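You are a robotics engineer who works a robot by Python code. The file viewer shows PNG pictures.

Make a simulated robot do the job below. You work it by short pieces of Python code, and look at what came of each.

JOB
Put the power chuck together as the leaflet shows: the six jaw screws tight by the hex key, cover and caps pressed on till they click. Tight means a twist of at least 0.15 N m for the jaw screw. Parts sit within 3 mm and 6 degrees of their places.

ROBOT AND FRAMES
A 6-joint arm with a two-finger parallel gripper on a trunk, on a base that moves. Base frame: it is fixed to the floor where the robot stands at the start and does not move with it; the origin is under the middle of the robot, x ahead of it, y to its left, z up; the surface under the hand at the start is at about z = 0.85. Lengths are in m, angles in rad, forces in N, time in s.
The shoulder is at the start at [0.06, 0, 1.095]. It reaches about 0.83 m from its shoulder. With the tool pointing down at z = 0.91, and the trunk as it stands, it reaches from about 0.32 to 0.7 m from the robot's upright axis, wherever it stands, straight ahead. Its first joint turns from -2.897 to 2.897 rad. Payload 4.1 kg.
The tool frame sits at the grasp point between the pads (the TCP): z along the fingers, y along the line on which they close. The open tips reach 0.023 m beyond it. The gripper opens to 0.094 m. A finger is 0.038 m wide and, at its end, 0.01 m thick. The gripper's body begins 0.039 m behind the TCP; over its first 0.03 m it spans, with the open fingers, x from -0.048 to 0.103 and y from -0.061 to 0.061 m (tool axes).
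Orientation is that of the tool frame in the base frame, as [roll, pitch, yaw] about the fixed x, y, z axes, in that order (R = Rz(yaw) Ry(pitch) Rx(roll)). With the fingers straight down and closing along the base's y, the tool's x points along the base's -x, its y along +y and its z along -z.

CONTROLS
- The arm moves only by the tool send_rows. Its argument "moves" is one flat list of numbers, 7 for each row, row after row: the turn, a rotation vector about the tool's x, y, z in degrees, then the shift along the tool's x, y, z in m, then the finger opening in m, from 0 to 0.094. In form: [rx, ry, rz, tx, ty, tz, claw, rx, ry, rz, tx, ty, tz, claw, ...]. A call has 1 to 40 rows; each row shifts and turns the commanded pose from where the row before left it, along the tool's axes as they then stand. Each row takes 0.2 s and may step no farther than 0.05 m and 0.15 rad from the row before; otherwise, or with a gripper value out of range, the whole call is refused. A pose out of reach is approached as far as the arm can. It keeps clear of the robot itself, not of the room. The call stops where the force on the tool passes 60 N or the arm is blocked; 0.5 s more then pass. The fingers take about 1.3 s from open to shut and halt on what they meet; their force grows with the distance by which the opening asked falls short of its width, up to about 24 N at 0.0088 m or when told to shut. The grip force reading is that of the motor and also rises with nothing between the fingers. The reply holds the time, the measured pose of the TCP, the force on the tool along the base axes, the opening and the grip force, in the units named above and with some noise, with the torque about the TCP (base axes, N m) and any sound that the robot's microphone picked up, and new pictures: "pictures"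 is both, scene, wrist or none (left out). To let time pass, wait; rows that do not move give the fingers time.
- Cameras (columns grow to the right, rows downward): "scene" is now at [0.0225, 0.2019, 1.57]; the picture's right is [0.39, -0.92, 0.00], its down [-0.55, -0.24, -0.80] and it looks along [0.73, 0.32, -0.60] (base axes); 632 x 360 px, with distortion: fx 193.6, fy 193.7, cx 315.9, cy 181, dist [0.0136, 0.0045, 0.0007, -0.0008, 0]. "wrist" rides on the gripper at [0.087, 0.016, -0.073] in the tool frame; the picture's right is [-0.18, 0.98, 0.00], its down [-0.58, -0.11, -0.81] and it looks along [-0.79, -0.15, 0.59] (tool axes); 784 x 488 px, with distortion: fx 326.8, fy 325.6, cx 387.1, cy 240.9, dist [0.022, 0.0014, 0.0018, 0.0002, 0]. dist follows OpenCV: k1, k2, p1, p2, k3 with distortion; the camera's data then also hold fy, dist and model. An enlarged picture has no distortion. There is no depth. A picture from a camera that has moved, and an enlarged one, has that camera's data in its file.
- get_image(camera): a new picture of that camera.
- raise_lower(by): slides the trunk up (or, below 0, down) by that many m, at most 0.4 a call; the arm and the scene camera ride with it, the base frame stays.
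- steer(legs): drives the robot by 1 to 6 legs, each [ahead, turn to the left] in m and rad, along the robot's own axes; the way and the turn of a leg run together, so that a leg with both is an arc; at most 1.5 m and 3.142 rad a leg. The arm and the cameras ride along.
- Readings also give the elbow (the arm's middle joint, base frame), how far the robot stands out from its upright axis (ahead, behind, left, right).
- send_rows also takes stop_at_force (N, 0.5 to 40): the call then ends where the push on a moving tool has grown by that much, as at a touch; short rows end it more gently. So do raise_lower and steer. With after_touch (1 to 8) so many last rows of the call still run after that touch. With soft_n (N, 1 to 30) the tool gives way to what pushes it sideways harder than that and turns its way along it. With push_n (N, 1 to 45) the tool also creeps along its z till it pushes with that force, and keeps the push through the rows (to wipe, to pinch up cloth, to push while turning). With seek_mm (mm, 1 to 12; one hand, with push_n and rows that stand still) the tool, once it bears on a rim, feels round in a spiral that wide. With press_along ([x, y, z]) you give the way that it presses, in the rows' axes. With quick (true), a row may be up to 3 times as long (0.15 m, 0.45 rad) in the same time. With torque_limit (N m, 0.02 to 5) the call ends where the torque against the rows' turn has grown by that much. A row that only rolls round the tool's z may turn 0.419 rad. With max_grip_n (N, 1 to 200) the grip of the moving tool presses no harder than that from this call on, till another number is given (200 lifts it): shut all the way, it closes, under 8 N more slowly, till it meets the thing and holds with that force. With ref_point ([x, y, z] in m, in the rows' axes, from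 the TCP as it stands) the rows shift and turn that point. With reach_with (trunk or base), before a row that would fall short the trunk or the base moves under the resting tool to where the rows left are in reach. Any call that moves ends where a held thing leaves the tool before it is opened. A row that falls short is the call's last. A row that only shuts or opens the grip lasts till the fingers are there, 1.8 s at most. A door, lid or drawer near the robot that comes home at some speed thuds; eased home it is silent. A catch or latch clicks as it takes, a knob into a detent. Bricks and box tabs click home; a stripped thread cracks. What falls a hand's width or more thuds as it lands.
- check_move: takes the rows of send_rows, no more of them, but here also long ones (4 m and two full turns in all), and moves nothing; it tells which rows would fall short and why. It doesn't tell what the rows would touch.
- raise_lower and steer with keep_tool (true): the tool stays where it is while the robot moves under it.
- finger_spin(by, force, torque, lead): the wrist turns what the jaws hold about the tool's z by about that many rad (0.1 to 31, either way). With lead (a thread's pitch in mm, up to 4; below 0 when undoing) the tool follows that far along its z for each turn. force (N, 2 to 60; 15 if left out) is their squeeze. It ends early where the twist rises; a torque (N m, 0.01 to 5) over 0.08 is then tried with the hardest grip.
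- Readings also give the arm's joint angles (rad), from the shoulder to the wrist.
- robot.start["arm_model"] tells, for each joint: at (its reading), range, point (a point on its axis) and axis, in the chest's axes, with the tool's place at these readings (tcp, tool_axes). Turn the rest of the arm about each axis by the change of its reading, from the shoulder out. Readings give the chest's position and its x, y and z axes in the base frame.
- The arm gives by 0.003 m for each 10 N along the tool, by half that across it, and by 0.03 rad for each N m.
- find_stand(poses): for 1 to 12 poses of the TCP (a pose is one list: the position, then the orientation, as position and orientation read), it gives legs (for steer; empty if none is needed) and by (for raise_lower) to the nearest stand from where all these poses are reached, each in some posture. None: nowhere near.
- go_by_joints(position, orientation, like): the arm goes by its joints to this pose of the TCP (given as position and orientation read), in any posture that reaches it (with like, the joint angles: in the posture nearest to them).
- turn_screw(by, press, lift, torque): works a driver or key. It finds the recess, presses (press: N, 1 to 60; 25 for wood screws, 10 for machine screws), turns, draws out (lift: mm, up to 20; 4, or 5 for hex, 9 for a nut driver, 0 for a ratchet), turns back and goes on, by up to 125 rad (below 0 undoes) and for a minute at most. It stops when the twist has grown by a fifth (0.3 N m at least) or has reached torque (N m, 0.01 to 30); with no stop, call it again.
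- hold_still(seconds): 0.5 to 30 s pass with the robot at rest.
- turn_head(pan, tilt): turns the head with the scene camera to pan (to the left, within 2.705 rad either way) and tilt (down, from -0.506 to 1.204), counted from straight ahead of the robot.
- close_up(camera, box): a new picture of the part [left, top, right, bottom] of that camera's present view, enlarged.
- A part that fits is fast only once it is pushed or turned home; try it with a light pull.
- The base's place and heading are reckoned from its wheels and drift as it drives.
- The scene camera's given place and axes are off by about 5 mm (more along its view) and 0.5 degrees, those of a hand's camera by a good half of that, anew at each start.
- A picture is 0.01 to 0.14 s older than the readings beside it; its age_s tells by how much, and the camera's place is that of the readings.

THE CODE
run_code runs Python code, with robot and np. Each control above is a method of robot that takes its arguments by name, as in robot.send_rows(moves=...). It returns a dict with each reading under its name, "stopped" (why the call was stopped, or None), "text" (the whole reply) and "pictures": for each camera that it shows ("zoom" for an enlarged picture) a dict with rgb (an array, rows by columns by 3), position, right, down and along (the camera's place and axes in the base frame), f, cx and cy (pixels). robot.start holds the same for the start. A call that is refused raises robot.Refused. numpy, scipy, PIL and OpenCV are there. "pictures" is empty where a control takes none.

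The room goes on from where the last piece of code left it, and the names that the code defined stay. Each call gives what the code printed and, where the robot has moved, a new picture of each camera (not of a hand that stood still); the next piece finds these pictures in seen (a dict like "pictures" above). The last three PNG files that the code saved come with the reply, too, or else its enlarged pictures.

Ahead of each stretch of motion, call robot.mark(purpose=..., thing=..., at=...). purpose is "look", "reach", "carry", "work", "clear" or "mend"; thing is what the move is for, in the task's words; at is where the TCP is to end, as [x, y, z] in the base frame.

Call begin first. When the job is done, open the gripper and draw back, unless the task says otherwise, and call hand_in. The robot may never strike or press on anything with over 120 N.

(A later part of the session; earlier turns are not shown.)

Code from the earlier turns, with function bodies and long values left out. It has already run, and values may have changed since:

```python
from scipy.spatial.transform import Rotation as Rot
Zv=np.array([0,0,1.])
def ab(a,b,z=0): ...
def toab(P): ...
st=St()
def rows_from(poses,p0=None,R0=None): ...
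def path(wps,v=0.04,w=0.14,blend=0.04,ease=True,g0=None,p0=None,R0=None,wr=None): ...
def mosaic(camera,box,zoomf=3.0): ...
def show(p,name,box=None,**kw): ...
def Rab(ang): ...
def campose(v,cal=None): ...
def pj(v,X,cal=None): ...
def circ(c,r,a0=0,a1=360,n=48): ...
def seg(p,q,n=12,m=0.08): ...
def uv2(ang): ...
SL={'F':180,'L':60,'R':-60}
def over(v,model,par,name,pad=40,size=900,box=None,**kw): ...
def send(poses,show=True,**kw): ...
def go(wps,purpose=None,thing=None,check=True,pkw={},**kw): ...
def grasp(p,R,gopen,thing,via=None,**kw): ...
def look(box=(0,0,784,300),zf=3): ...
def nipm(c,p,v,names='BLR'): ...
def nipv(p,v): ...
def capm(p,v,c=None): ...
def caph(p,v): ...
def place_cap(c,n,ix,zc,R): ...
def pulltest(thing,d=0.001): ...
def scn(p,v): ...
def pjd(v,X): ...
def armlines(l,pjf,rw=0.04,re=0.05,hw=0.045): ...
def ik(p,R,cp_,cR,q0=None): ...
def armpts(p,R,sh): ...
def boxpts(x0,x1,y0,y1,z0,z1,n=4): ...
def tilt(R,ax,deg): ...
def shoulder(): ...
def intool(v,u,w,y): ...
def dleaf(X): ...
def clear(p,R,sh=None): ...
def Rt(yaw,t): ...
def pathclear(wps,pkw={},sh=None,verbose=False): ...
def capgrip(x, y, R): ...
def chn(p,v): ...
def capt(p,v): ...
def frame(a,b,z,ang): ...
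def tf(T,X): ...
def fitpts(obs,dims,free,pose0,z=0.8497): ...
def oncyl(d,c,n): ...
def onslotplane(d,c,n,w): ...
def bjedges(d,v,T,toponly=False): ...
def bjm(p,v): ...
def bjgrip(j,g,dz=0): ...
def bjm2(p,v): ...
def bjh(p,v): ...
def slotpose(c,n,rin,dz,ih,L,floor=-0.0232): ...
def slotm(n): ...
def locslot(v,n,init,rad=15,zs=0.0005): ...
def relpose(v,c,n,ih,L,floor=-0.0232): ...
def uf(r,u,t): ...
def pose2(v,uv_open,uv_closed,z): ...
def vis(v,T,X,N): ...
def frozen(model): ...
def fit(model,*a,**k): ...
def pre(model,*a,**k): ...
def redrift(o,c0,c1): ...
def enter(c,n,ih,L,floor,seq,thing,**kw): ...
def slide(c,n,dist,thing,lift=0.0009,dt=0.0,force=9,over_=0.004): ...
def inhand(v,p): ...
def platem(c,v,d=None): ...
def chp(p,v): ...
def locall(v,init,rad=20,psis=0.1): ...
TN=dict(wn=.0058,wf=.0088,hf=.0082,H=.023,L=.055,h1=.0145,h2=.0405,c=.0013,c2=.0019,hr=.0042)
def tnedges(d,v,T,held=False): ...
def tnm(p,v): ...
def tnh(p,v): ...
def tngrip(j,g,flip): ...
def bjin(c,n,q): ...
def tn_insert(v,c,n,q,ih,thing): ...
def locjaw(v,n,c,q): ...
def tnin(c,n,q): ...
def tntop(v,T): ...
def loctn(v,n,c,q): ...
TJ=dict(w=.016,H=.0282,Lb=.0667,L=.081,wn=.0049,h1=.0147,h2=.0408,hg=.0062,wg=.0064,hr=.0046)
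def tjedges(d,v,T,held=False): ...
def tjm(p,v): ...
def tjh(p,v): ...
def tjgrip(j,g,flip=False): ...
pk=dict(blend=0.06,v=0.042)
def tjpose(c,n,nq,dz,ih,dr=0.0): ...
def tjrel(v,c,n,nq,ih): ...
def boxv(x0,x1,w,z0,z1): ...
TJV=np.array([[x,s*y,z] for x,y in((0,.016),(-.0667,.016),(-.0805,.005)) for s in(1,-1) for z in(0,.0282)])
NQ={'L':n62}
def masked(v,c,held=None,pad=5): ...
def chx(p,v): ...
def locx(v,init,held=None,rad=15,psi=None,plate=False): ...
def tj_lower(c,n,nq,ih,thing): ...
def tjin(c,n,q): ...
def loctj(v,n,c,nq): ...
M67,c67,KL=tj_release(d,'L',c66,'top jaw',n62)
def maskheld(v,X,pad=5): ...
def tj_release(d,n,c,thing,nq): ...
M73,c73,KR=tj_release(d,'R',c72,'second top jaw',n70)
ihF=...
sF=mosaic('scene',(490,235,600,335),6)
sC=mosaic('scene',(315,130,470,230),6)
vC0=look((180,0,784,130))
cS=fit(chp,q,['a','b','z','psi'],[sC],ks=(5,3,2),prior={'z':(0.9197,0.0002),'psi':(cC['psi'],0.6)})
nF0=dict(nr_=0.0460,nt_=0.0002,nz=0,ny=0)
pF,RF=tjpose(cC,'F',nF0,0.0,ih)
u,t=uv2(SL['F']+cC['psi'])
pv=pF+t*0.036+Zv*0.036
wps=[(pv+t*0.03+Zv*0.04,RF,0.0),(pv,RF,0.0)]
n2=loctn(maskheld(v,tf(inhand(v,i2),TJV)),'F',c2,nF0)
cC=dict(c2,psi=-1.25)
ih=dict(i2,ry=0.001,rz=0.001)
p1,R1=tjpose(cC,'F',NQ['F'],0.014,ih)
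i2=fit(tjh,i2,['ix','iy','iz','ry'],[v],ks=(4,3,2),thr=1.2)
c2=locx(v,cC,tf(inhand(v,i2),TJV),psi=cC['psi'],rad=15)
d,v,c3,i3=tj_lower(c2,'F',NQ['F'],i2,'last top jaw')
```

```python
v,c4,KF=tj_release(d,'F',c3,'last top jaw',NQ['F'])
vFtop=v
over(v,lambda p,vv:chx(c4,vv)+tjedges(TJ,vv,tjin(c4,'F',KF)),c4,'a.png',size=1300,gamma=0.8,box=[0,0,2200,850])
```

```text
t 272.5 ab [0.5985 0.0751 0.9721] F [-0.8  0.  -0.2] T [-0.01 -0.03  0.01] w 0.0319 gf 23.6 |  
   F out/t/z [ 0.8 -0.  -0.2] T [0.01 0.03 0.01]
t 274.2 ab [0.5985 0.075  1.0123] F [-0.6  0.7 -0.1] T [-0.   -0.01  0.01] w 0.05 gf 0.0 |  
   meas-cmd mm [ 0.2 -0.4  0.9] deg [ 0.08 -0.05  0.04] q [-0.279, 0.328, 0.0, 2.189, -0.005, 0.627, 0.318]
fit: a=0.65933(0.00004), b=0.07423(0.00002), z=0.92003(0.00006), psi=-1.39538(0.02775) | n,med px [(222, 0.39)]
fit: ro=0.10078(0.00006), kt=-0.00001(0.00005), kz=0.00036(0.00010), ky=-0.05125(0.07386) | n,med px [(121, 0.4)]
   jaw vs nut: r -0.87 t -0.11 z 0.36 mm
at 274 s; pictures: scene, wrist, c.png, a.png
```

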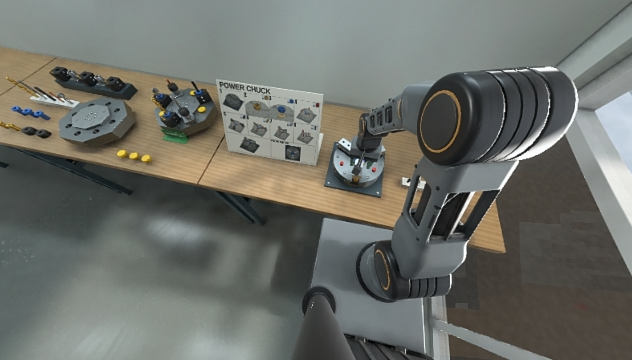

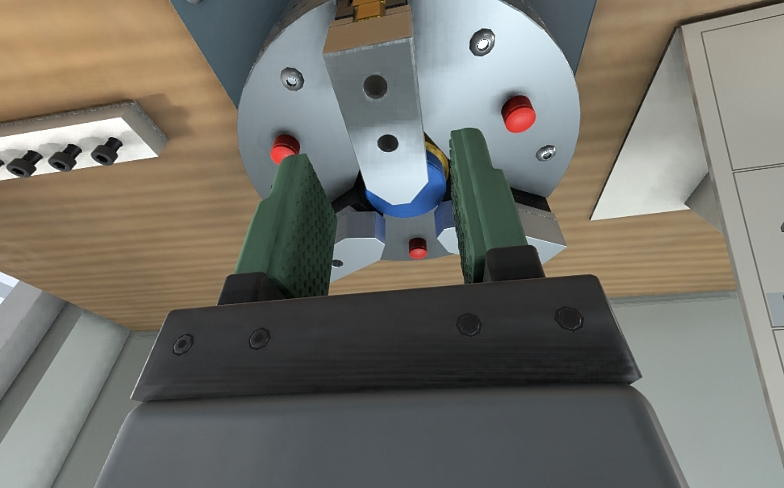

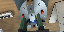

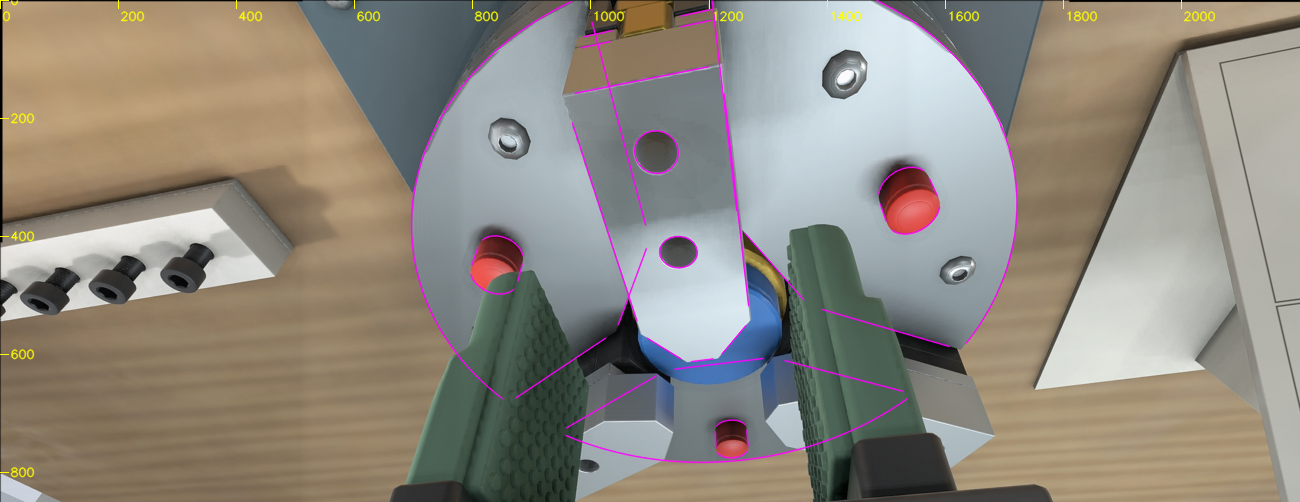

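```python
def tnend(v,T):
    d=TN;wn,H,c,wf,hf=d['wn'],d['H'],d['c'],d['wf'],d['hf']
    E=[seg([0,wf-0.002,0],[0,-wf+0.002,0],8,.05),seg([0,wf-0.002,hf],[0,wn,hf],3,.05),seg([0,-wf+0.002,hf],[0,-wn,hf],3,.05),seg([0,wn-c,hf],[0,-wn+c,hf],6,.05),seg([0,wn-c,hf],[0,wn-c,H],6,.05),seg([0,-wn+c,hf],[0,-wn+c,H],6,.05),seg([0,wn-c,H],[0,-wn+c,H],6,.05)]
    return [tf(T,X) for X in E]
vz=mosaic('wrist',(310,0,440,81),6);vz['tp'],vz['tR']=vFtop['tp'],vFtop['tR']
for k in ('position','right','down','along'): vz[k]=vFtop[k]
print({k:type(vFtop[k]) for k in vFtop})
over(vz,lambda p,vv:tjedges(TJ,vv,tjin(c4,'F',KF))+tnend(vv,tnin(c4,'F',NQ['F'])),c4,'a.png',size=1000,gamma=0.7,box=[0,0,784,488])
sz=mosaic('scene',(325,135,395,195),6)
cs=locall(sz,cS,rad=0.1) if False else cS
over(sz,lambda p,vv:tjedges(TJ,vv,tjin(cS,'F',KF))+tnend(vv,tnin(cS,'F',NQ['F'])),cS,'b.png',size=1000,gamma=0.7)
```

```text
{'rgb': <class 'numpy.ndarray'>, 'f': <class 'float'>, 'cx': <class 'float'>, 'cy': <class 'float'>, 'cam': <class 'str'>, 'tp': <class 'numpy.ndarray'>, 'tR': <class 'numpy.ndarray'>, 'q': <class 'list'>, 'w': <class 'float'>, 'position': <class 'numpy.ndarray'>, 'right': <class 'numpy.ndarray'>, 'down': <class 'numpy.ndarray'>, 'along': <class 'numpy.ndarray'>, 'spread': <class 'numpy.ndarray'>, 'raw': <class 'tuple'>, 'est': <class 'numpy.ndarray'>, 'id': <class 'str'>, 'g': <class 'numpy.ndarray'>, 'mask': <class 'numpy.ndarray'>, 'gx': <class 'numpy.ndarray'>, 'gy': <class 'numpy.ndarray'>}
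at 274 s; pictures: a.png, b.png
```

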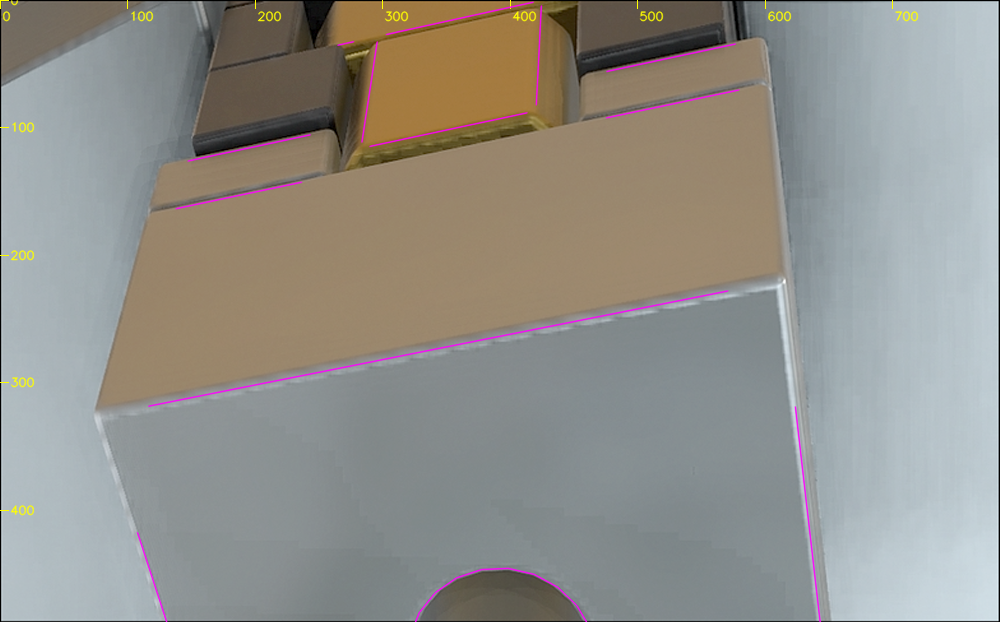

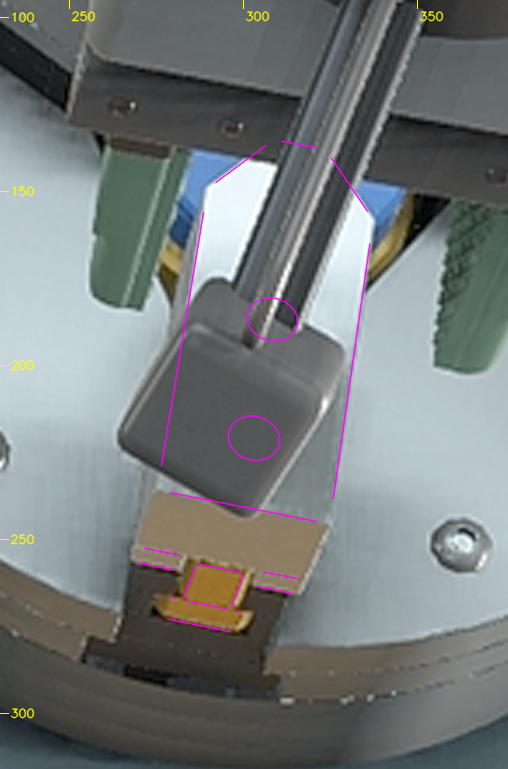

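```python
show(sC,'a.png',box=[490,260,880,420],size=1500,gamma=0.7)
show(vC0,'b.png',box=[70,0,720,190],size=1500,gamma=0.7)
show(vFtop,'c.png',box=[0,270,540,570],size=1300,gamma=0.7)
```

```text
at 274 s; pictures: a.png, b.png, c.png
```

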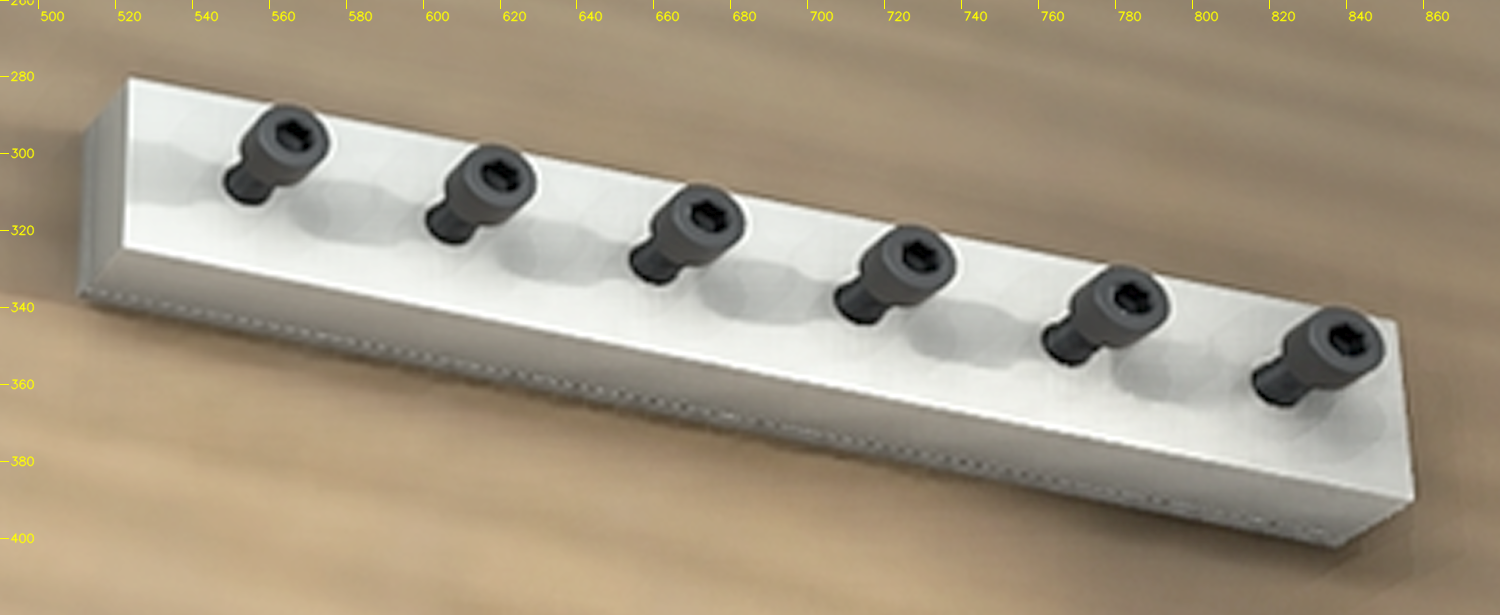

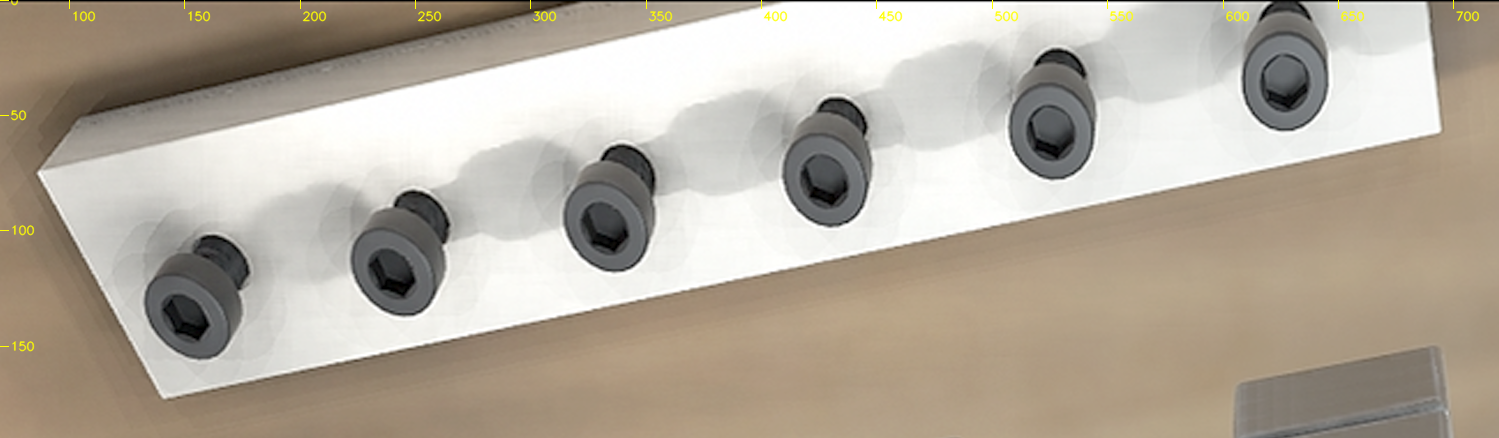

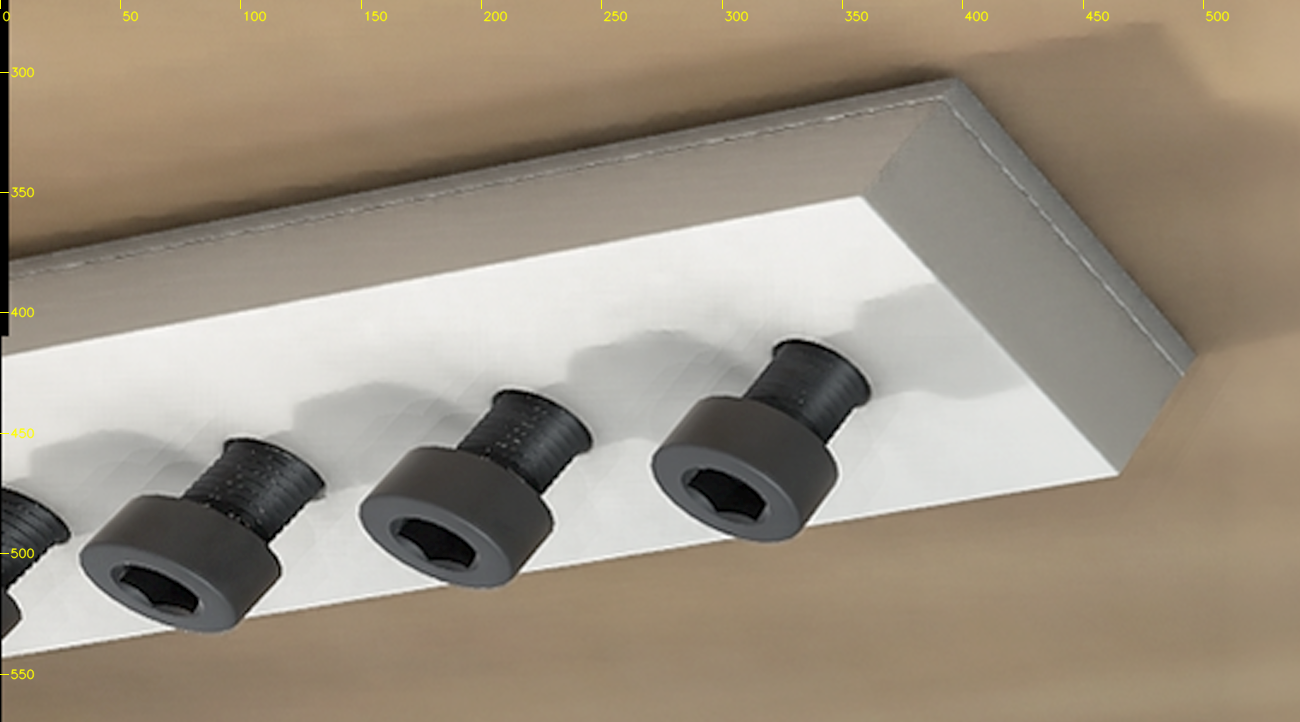

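```python
H=lambda k:'0,%.1f*p,zt'%(2.5-k)
obs=[('a',{'hw,hl,hz':(129,77),'-hw,hl,hz':(123,247),'-hw,-hl,hz':(1414,498),'hw,-hl,hz':(1396,322),'-hw,hl,0':(78,297),'-hw,-hl,0':(1338,548),H(0):(293,134),H(1):(500,175),H(2):(709,215),H(3):(920,256),H(4):(1133,297),H(5):(1348,339)}),
('b',{'-hw,-hl,hz':(38,172),'hw,-hl,hz':(164,399),'hw,hl,hz':(1441,132),'-hw,-hl,0':(78,119),H(0):(1285,81),H(1):(1050,131),H(2):(824,180),H(3):(604,226),H(4):(392,271),H(5):(186,315)}),
('c',{'-hw,hl,hz':(863,197),'hw,hl,hz':(1119,474),'-hw,hl,0':(957,77),'hw,hl,0':(1196,354),H(0):(724,495),H(1):(434,542),H(2):(157,589)})]
P,RK=fitpts(obs,dict(hw=0.016,hl=0.105,hz=0.022,p=0.034,zt=0.042),['hw','hl','hz','p','zt'],[0.625,-0.235,0])
show(sC,'a.png',box=[560,410,810,570],size=1300,gamma=0.7)
show(sF,'b.png',box=[210,310,530,530],size=1300,gamma=0.7)
```

```text
poses [[ 0.6246 -0.2375 -1.2629]
 [ 0.6218 -0.2346 -1.3407]
 [ 0.6217 -0.2359 -1.3971]] rms 0.49 {'hw': np.float64(17.88), 'hl': np.float64(112.28), 'hz': np.float64(21.69), 'p': np.float64(36.06), 'zt': np.float64(41.72)}
at 274 s; pictures: a.png, b.png
```

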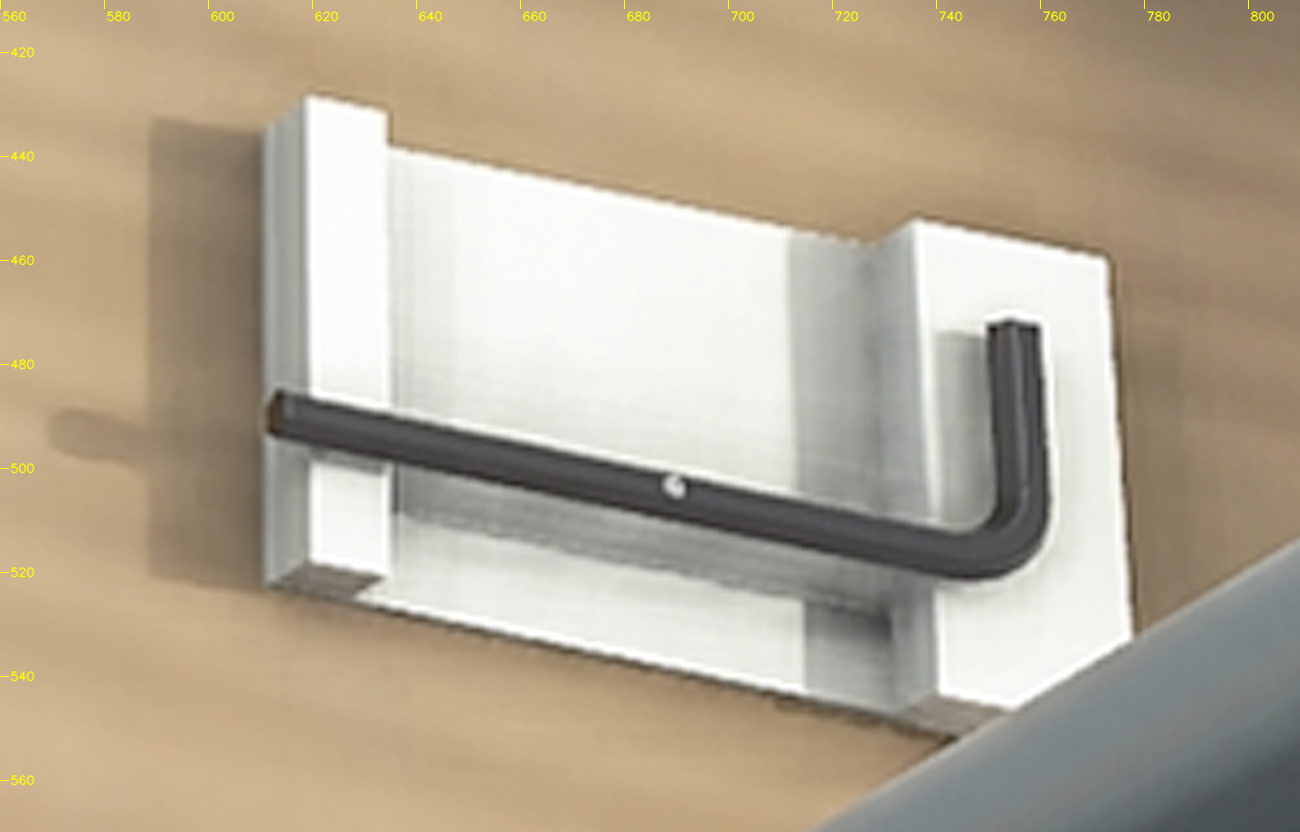

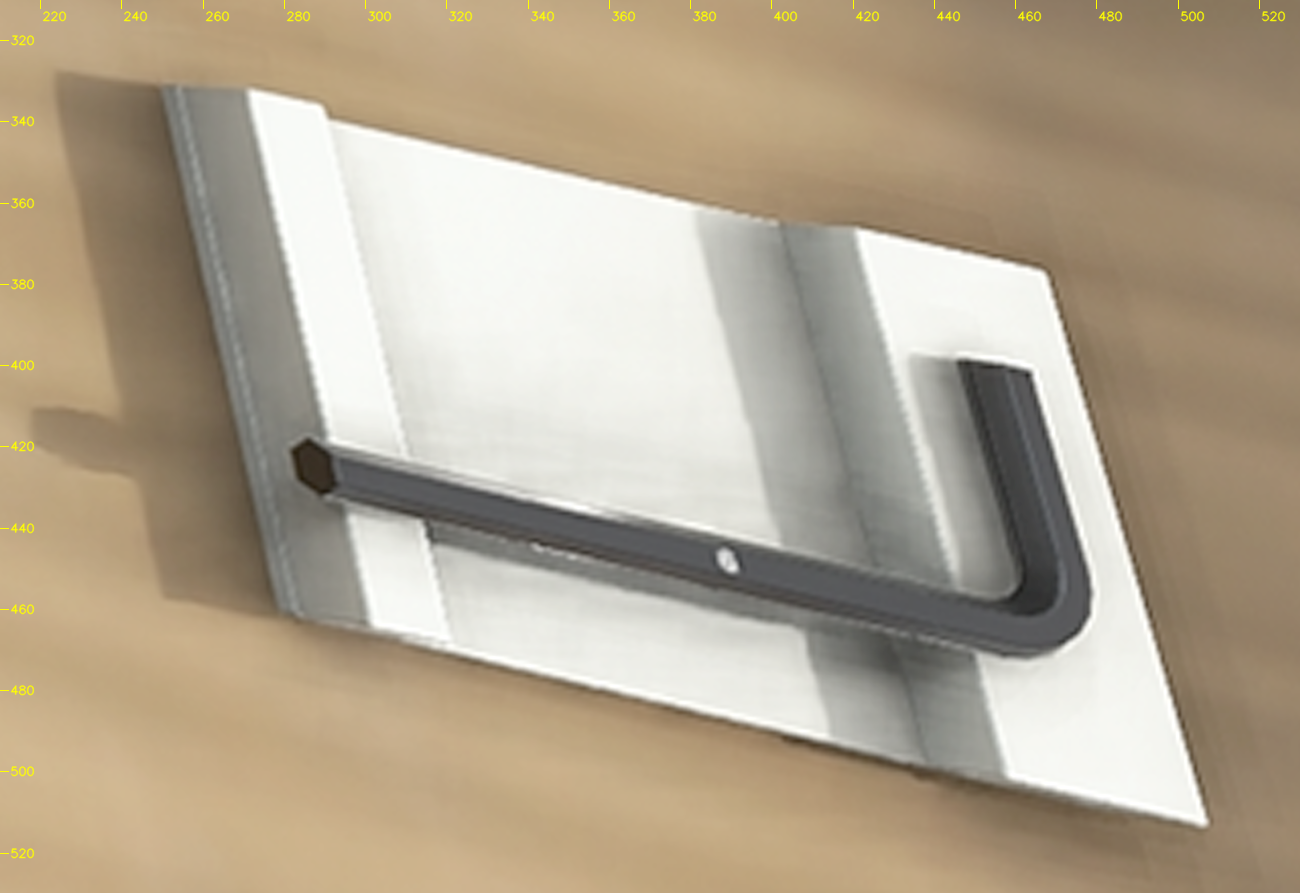

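```python
SC=dict(R=0.0065,k=0.008,r=0.004,L=0.030)
def scm(v,T,l0=0.012,l1=None,tip=False,hexa=None,d=None):
    d=d or SC;o=np.linalg.inv(T)@np.r_[campose(v)[0],1];an=np.degrees(np.arctan2(o[1],o[0]));R,k,r=d['R'],d['k'],d['r']
    el=np.arctan2(o[2],np.hypot(o[0],o[1]));e=0.0006
    E=[circ([0,0,-e+e*np.cos(el)],R-e+e*np.sin(el),an+100,an+260,14),circ([0,0,-k+0.0001],R-0.0001,an-80,an-45,4),circ([0,0,-k+0.0001],R-0.0001,an+45,an+80,4)]
    Dh=np.hypot(o[0],o[1])
    for s in(1,-1):
        a_=np.radians(an)+s*np.arccos(min(1,R/Dh));x=np.array([np.cos(a_),np.sin(a_),0]);E.append(seg(x*R-Zv*0.001,x*R-Zv*(k-0.001),6,0))
        if l1:
            a_=np.radians(an)+s*np.arccos(min(1,r/Dh));x=np.array([np.cos(a_),np.sin(a_),0]);z0=k+np.sqrt(R*R-r*r)*np.tan(el)+0.001
            if z0<l1: E.append(seg(x*r-Zv*z0,x*r-Zv*l1,12,0))
    if tip: E.append(circ([0,0,-k-d['L']+d.get('ct',0.0)],r-0.0001,an-70,an+70,12))
    if hexa is not None:
        P=circ([0,0,0],d.get('hx',0.0036),hexa,hexa+360,7);E+=[seg(P[i],P[i+1],4,0.2) for i in range(6)]
    return [tf(T,X) for X in E]
def rkT(p): return frame(p['a'],p['b'],p['z'],p['ang'])
def rackm(p,v,full=()):
    T=rkT(p);w,l,h=RK['hw'],RK['hl'],RK['hz'];E=[seg([w,l,h],[w,-l,h],30,.02),seg([-w,l,h],[-w,-l,h],30,.02),seg([w,l,h],[-w,l,h],10),seg([w,-l,h],[-w,-l,h],10)]
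    E=[tf(T,X) for X in E]
    for k in range(6):
        if k in full:
            S=T.copy();S[:3,3]=tf(T,[0,(2.5-k)*RK['p'],RK['zt']])[0];E+=scm(v,S)
        else: E.append(tf(T,circ([0,(2.5-k)*RK['p'],h],RK['hr'],n=20)))
    return E
RK.update(hw=0.018,hl=0.1122,hz=0.022,p=0.036,zt=0.042,hr=0.0043)
rk=dict(a=0.6217,b=-0.2357,z=0.8497,ang=-1.37);INR=[0,1,2,3,4,5]
m=lambda p,vv:rackm(p,vv,INR)
for vv in (vC0,vFtop):
    q=fit(m,pre(m,rk,['a','b'],vv,10),['a','b','z','ang'],[vv],ks=(5,3,2),thr=1.2)
over(vFtop,m,q,'a.png',box=[0,270,540,570],size=1300,gamma=0.7)
```

```text
fit: a=0.62179(0.00008), b=-0.23457(0.00007), z=0.84969(0.00023), ang=-1.37395(0.03287) | n,med px [(264, 0.21)]
fit: a=0.62159(0.00013), b=-0.23543(0.00032), z=0.84972(0.00025), ang=-1.43079(0.05463) | n,med px [(145, 0.26)]
at 274 s; pictures: a.png
```

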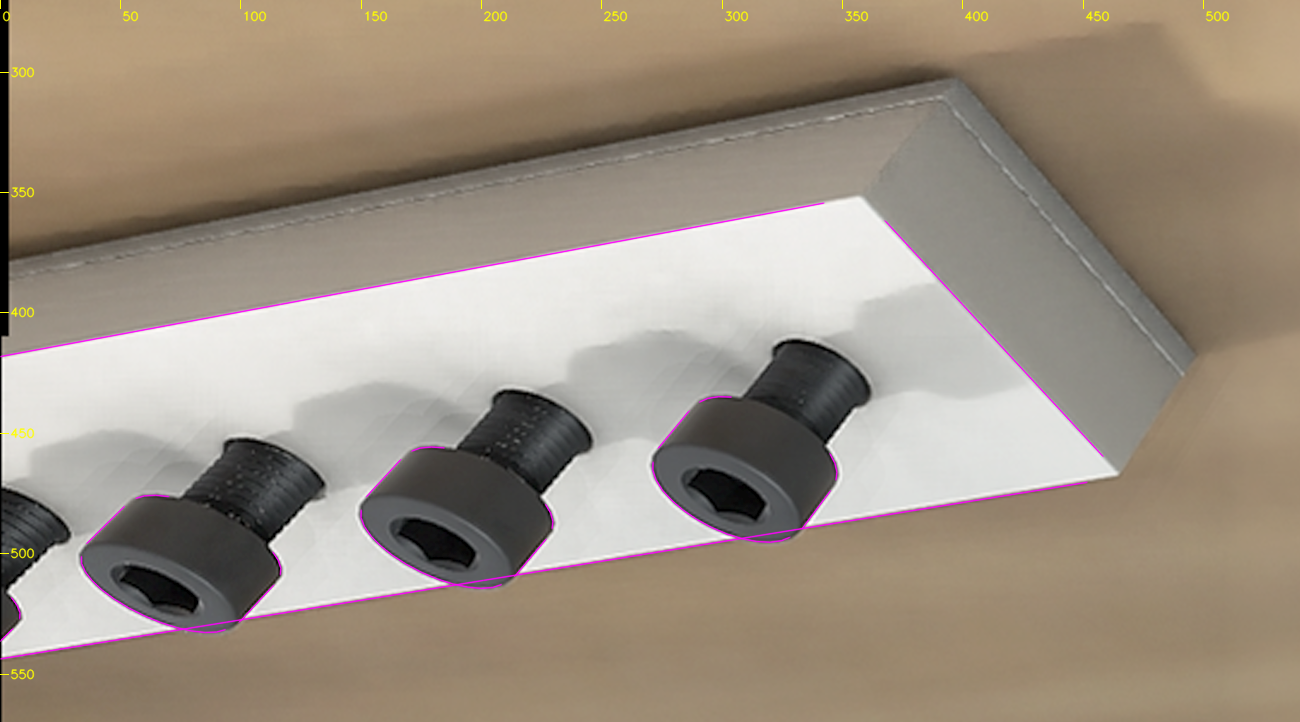

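```python
cC=dict(c4,psi=-1.38);KJ={'F':KF,'L':KL,'R':KR}
rk=dict(a=0.6217,b=-0.2354,z=0.8497,ang=-1.39)
RS=Rab(178.6)
def rkpos(p,k): return tf(rkT(p),[0,(2.5-k)*RK['p'],RK['zt']])[0]
def sc_hover(k,R=None,via=None):
    R=RS if R is None else R;h=rkpos(rk,k)+Zv*(0.023+0.008)
    x=toab(h);wps=(via or [])+[(ab(x[0],x[1]+0.02,1.005),R,0.026),(h,R,0.024)]
    go(wps,'reach','jaw screw',pkw=dict(v=0.042,blend=0.07))
    return sc_see(k)
def sc_see(k):
    v=look((0,0,784,300));m=lambda p,vv:rackm(p,vv,INR)
    q=fit(m,pre(m,rk,['a','b'],v,20),['a','b','z','ang'],[v],ks=(5,3,2),thr=1.2,prior={'ang':(rk['ang'],0.1)})
    x=toab(rkpos(q,k));m1=lambda p,vv:scm(vv,frame(p['a'],p['b'],x[2],0))
    s=fit(m1,dict(a=x[0],b=x[1]),['a','b'],[v],ks=(4,3,2),thr=1.2);h=ab(s['a'],s['b'],x[2])
    print('head vs rack mm',((toab(h)-x)*1e3).round(2),'head in tool',((h-st.p)@st.R*1e3).round(2))
    over(v,lambda p,vv:m(q,vv)+m1(s,vv),q,'a.png',box=[500,0,1900,800],size=1100,gamma=0.7)
    return v,q,h
v,q,h=sc_hover(0)
```

```text
t 276.8 ab [ 0.6245 -0.1456  0.9231] F [-0.3 -0.1  0.3] T [-0.03 -0.01  0.01] w 0.0246 gf 0.1 |  
   meas-cmd mm [ 0.6 -0.1  0.4] deg [-0.18  0.17 -0.06] q [0.318, 0.625, 0.0, 2.072, -0.005, 0.447, -0.272]
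fit: a=0.62269(0.00003), b=-0.23509(0.00004), z=0.84968(0.00004), ang=-1.34903(0.01800) | n,med px [(244, 0.36)]
fit: a=0.62498(0.00007), b=-0.14513(0.00004) | n,med px [(34, 0.12)]
head vs rack mm [ 0.17 -0.01  0.  ] head in tool [-0.63  0.58 30.97]
at 277 s; pictures: scene, wrist, c.png, a.png
```

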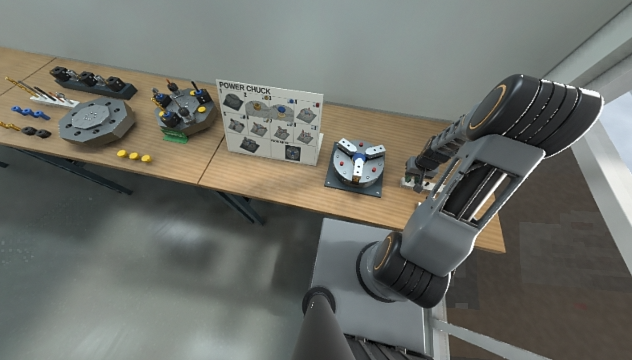

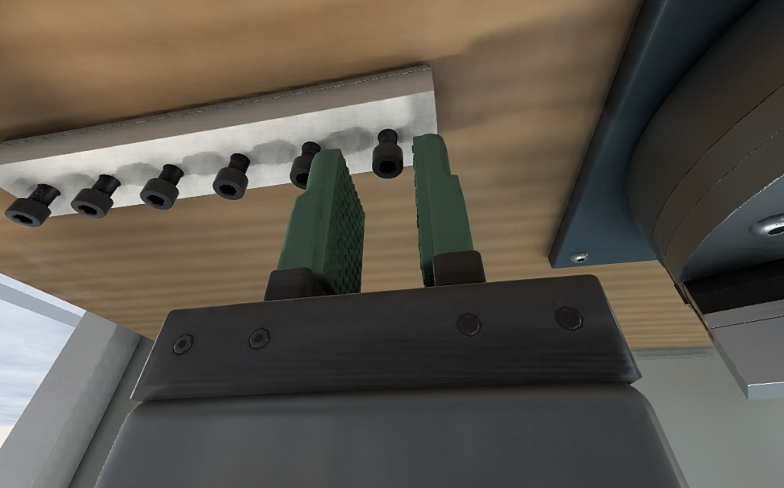

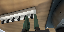

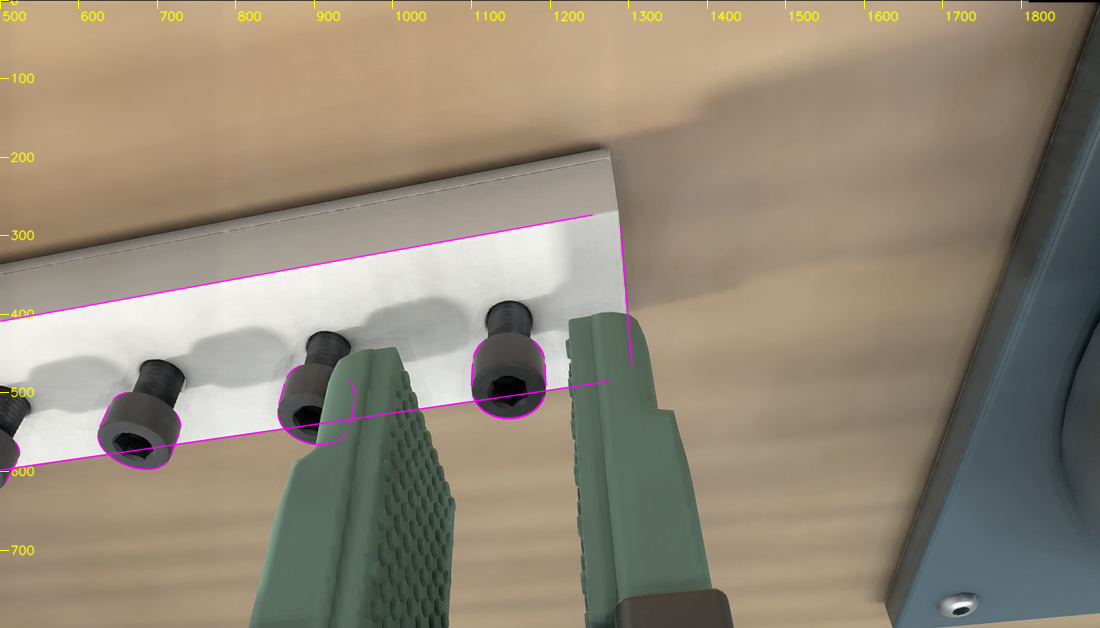

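```python
def scT(v,p):
    T=np.eye(4);T[:3,:3]=v['tR']@Rot.from_rotvec([p.get('rx',0),p.get('ry',0),0]).as_matrix()@np.diag([1.,-1,-1]);T[:3,3]=v['tp']+v['tR']@[p['ix'],p['iy'],p['iz']];return T
def sc_grip(k,q,h,depth):
    r=grasp(h+Zv*(0.023-depth),RS,0.022,'jaw screw')
    v=look((200,0,600,300),4);m=lambda p,vv:scm(vv,scT(vv,p),l1=0.019)
    i=fit(m,dict(ix=0,iy=0,iz=0.023-depth,rx=0,ry=0),['ix','iy','iz'],[v],ks=(6,4,2),thr=1.2,prior={'iz':(0.023-depth,0.0004)})
    over(v,m,i,'a.png',pad=120,size=800,gamma=0.6);return v,i
v,i=sc_grip(0,q,h,0.0065)
```

```text
t 277.5 ab [ 0.6255 -0.1443  0.9111] F [ 0.  -1.3  5.4] T [-0.03 -0.03 -0.02] w 0.0105 gf 24.2 |  
fit: ix=0.00106(0.00037), iy=0.00020(0.00010), iz=0.01661(0.00037) | n,med px [(22, 0.31)]
at 278 s; pictures: scene, wrist, c.png, a.png
```

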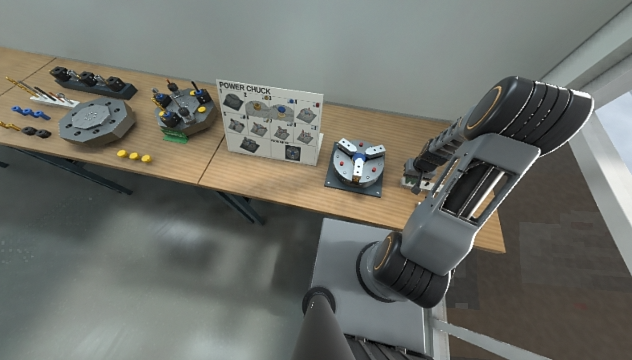

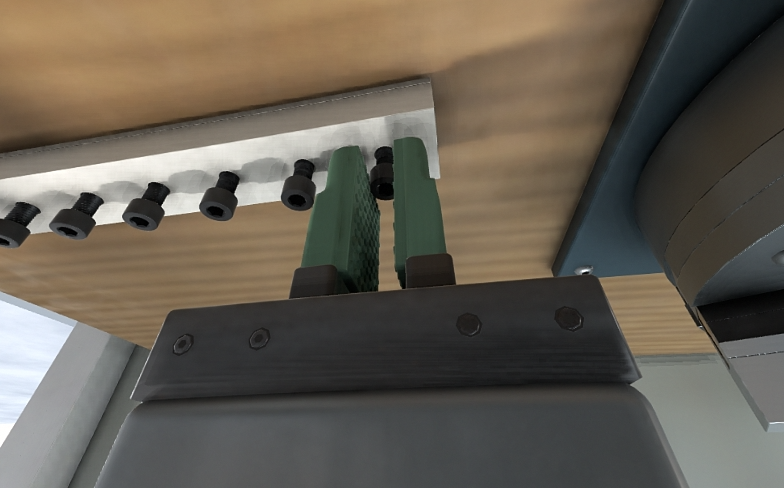

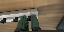

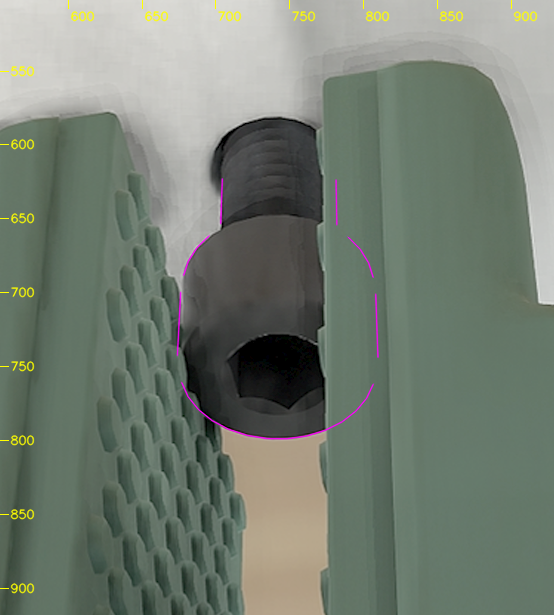

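```python
v=look((0,0,784,300));m=lambda p,vv:rackm(p,vv,INR)
q2=fit(m,pre(m,rk,['a','b'],v,20),['a','b','z','ang'],[v],ks=(5,3,2),thr=1.2,prior={'ang':(rk['ang'],0.1)})
h2=rkpos(q2,0);hi=(h2-st.p)@st.R;print(hi*1e3, toab(st.p))
m=lambda p,vv:scm(vv,scT(vv,p),l1=0.019)
i=fit(m,dict(ix=hi[0],iy=0,iz=hi[2],rx=0,ry=0),['ix','iy','iz'],[v],ks=(6,4,2),thr=1.2,prior={'iz':(hi[2],0.0001)})
over(v,m,i,'a.png',pad=120,size=800,gamma=0.6)
```

```text
fit: a=0.62250(0.00004), b=-0.23456(0.00006), z=0.85098(0.00005), ang=-1.36374(0.02007) | n,med px [(206, 0.36)]
[ 0.2776 -0.3948 17.8017] [ 0.6247 -0.1442  0.9108]
fit: ix=-0.00009(0.00012), iy=-0.00011(0.00005), iz=0.01780(0.00010) | n,med px [(24, 0.13)]
at 278 s; pictures: c.png, a.png
```

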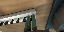

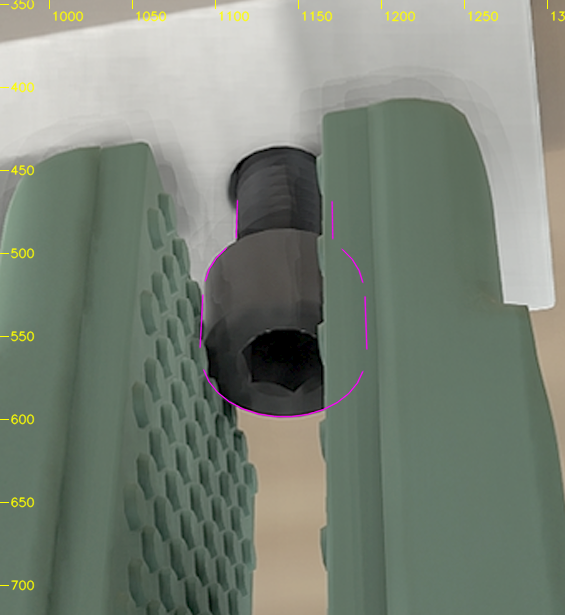

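```python
def holepos(c,n,hk,K=None):
    K=dict(K or KJ[n],kz=0);return tf(tjin(c,n,K),[-TJ[hk],0,TJ['H']])[0]
def sctip(v,i): return tf(scT(v,i),[0,0,-SC['k']-SC['L']])[0]
def scbox(v,i):
    T=scT(v,i);return tf(T,np.r_[circ([0,0,0],0.0068),circ([0,0,-0.008],0.0068),circ([0,0,-0.038],0.0045)])
def sc_carry(k,n,hk,i,R=None,hov=0.005):
    R=RS if R is None else R;INR.remove(k) if k in INR else None
    tl=np.array([i['ix'],i['iy'],i['iz']+0.038]);tg=holepos(cC,n,hk)+Zv*hov-R@tl
    p0=st.p.copy();d=tg-p0;d[2]=0;d/=np.linalg.norm(d)
    up=path([(p0+Zv*0.026,st.R,0.0)],v=0.012,ease=False)
    wps=[(np.r_[(p0+d*0.015)[:2],tg[2]+0.035],st.R,0.0),(tg+Zv*0.035-d*0.01,R,0.0),(tg,R,0.0)]
    ps=up+path(wps,p0=up[-1][0],R0=st.R,g0=0.0,v=0.042,blend=0.05)
    X=np.array([toab(p+Q@tl) for p,Q,g in ps]);rr=np.hypot(X[:,0]-cC['a'],X[:,1]-cC['b']);print('tip z over chuck',X[rr<0.125,2].round(3))
    print('clearance',np.array([clear(p,Q) for p,Q,g in ps]).min(0).round(3))
    t=robot.check_move(moves=rows_from(ps))['text'];assert 'every row is in reach' in t,t
    robot.mark(purpose='carry',thing='jaw screw',at=[float(x) for x in tg]);return send(ps)
r=sc_carry(0,'F','h2',i)
v=look((0,0,784,300))
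m=lambda p,vv:scm(vv,scT(vv,p),l1=0.036,tip=True)
show(v,'a.png',box=[850,100,1450,700],size=1000,gamma=0.7,lines=[pj(v,L) for L in m(i,v)+tjedges(TJ,v,tjin(cC,'F',KF))])
```

```text
tip z over chuck [1.004 1.004 1.004 0.984 0.969]
clearance [0.228 0.199 0.168 0.365]
t 280.6 ab [0.5991 0.0736 1.0231] F [-0.1  0.   0.6] T [ 0.01 -0.02  0.  ] w 0.0108 gf 23.5 |
at 281 s; pictures: scene, wrist, c.png, a.png
```

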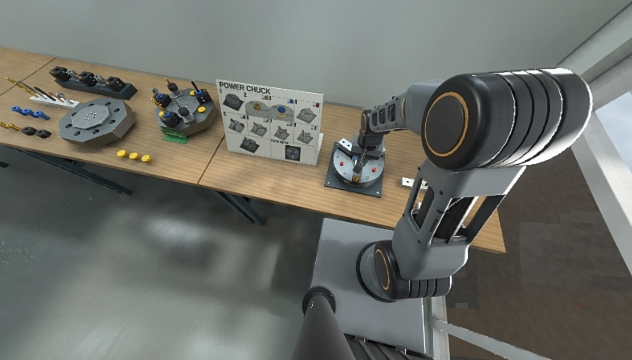

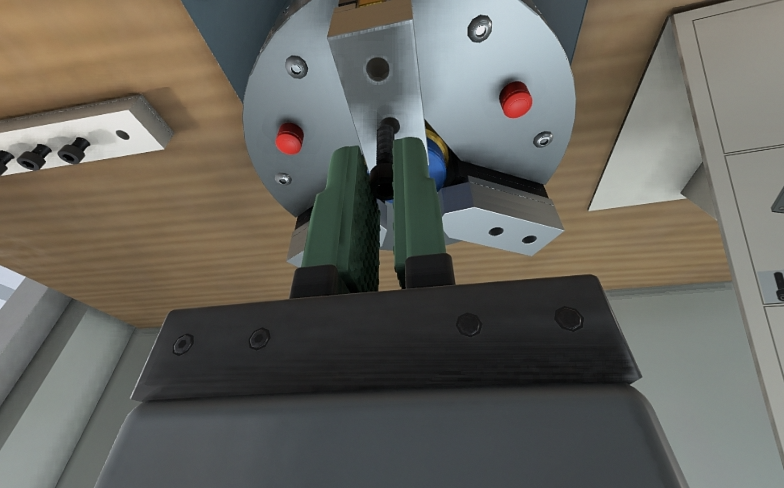

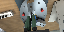

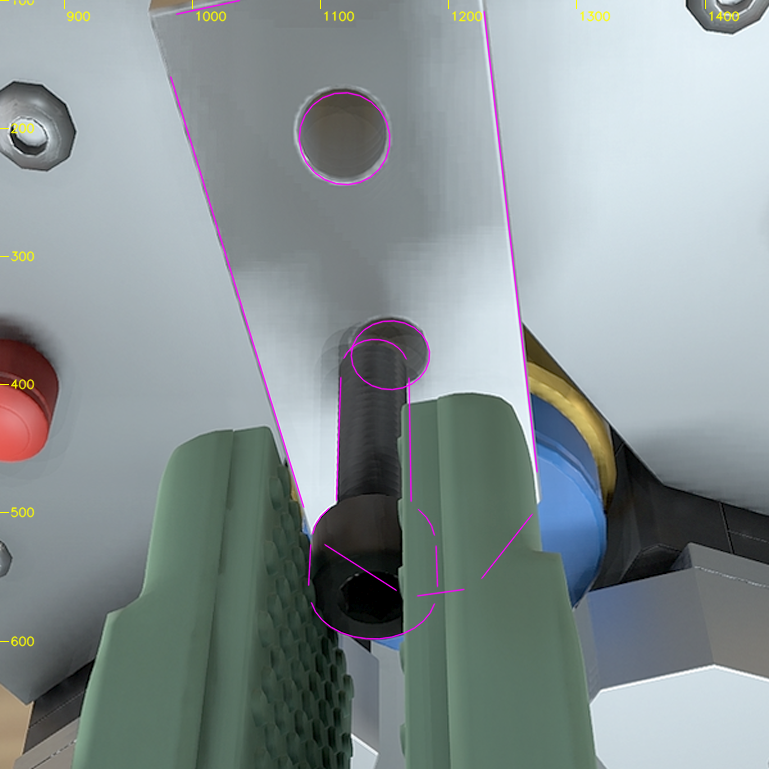

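```python
def sc_meas(v,n,hk,i,heads=(),name='a.png'):
    m=lambda p,vv:scm(vv,scT(vv,p),l1=0.036,tip=True)
    i2=fit(m,dict(i,rx=0,ry=0),['ix','iy','rx','ry'],[v],ks=(4,3,2),thr=1.0,prior={'rx':(0,0.01),'ry':(0,0.006)})
    c2=locx(v,cC,scbox(v,i2),psi=cC['psi'],rad=15)
    w=maskheld(v,scbox(v,i2),4)
    for X in heads: w=maskheld(w,X,4)
    mj=lambda p,vv:tjedges(TJ,vv,tjin(c2,n,p))
    K=fit(mj,dict(KJ[n]),['ro','kt','kz','ky'],[w],ks=(5,3,2),thr=1.2,prior={'kz':(0.0003,0.0001),'ky':(0,0.5)})
    hp=tf(tjin(c2,n,K),[-TJ[hk],0,TJ['H']])[0];tp=sctip(v,i2);u,t=uv2(SL[n]+c2['psi']);d=tp-hp
    print('tip - hole: r %.2f t %.2f z %.2f mm'%(d@u*1e3,d@t*1e3,d[2]*1e3))
    x=pj(v,hp)[0];show(v,name,box=[x[0]-200,max(0,x[1]-200),x[0]+200,x[1]+290],size=900,gamma=0.6,lines=[pj(v,L) for L in m(i2,v)+mj(K,v)])
    return i2,c2,K,hp,tp
i2,c2,K,hp,tp=sc_meas(v,'F','h2',i)
x=pj(v,hp)[0];show(v,'b.png',box=[x[0]-100,x[1]-80,x[0]+100,x[1]+120],size=800,gamma=0.5)
```

```text
fit: ix=-0.00047(0.00015), iy=-0.00014(0.00013), rx=0.00842(0.00423), ry=-0.00349(0.00441) | n,med px [(34, 0.36)]
fit: a=0.65894(0.00004), b=0.07411(0.00003), z=0.92003(0.00006), psi=-1.41608(0.02976) | n,med px [(180, 0.34)]
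fit: ro=0.10081(0.00005), kt=0.00001(0.00006), kz=0.00032(0.00009), ky=-0.00144(0.10605) | n,med px [(82, 0.37)]
tip - hole: r -0.34 t 2.04 z 2.90 mm
at 281 s; pictures: a.png, b.png
```

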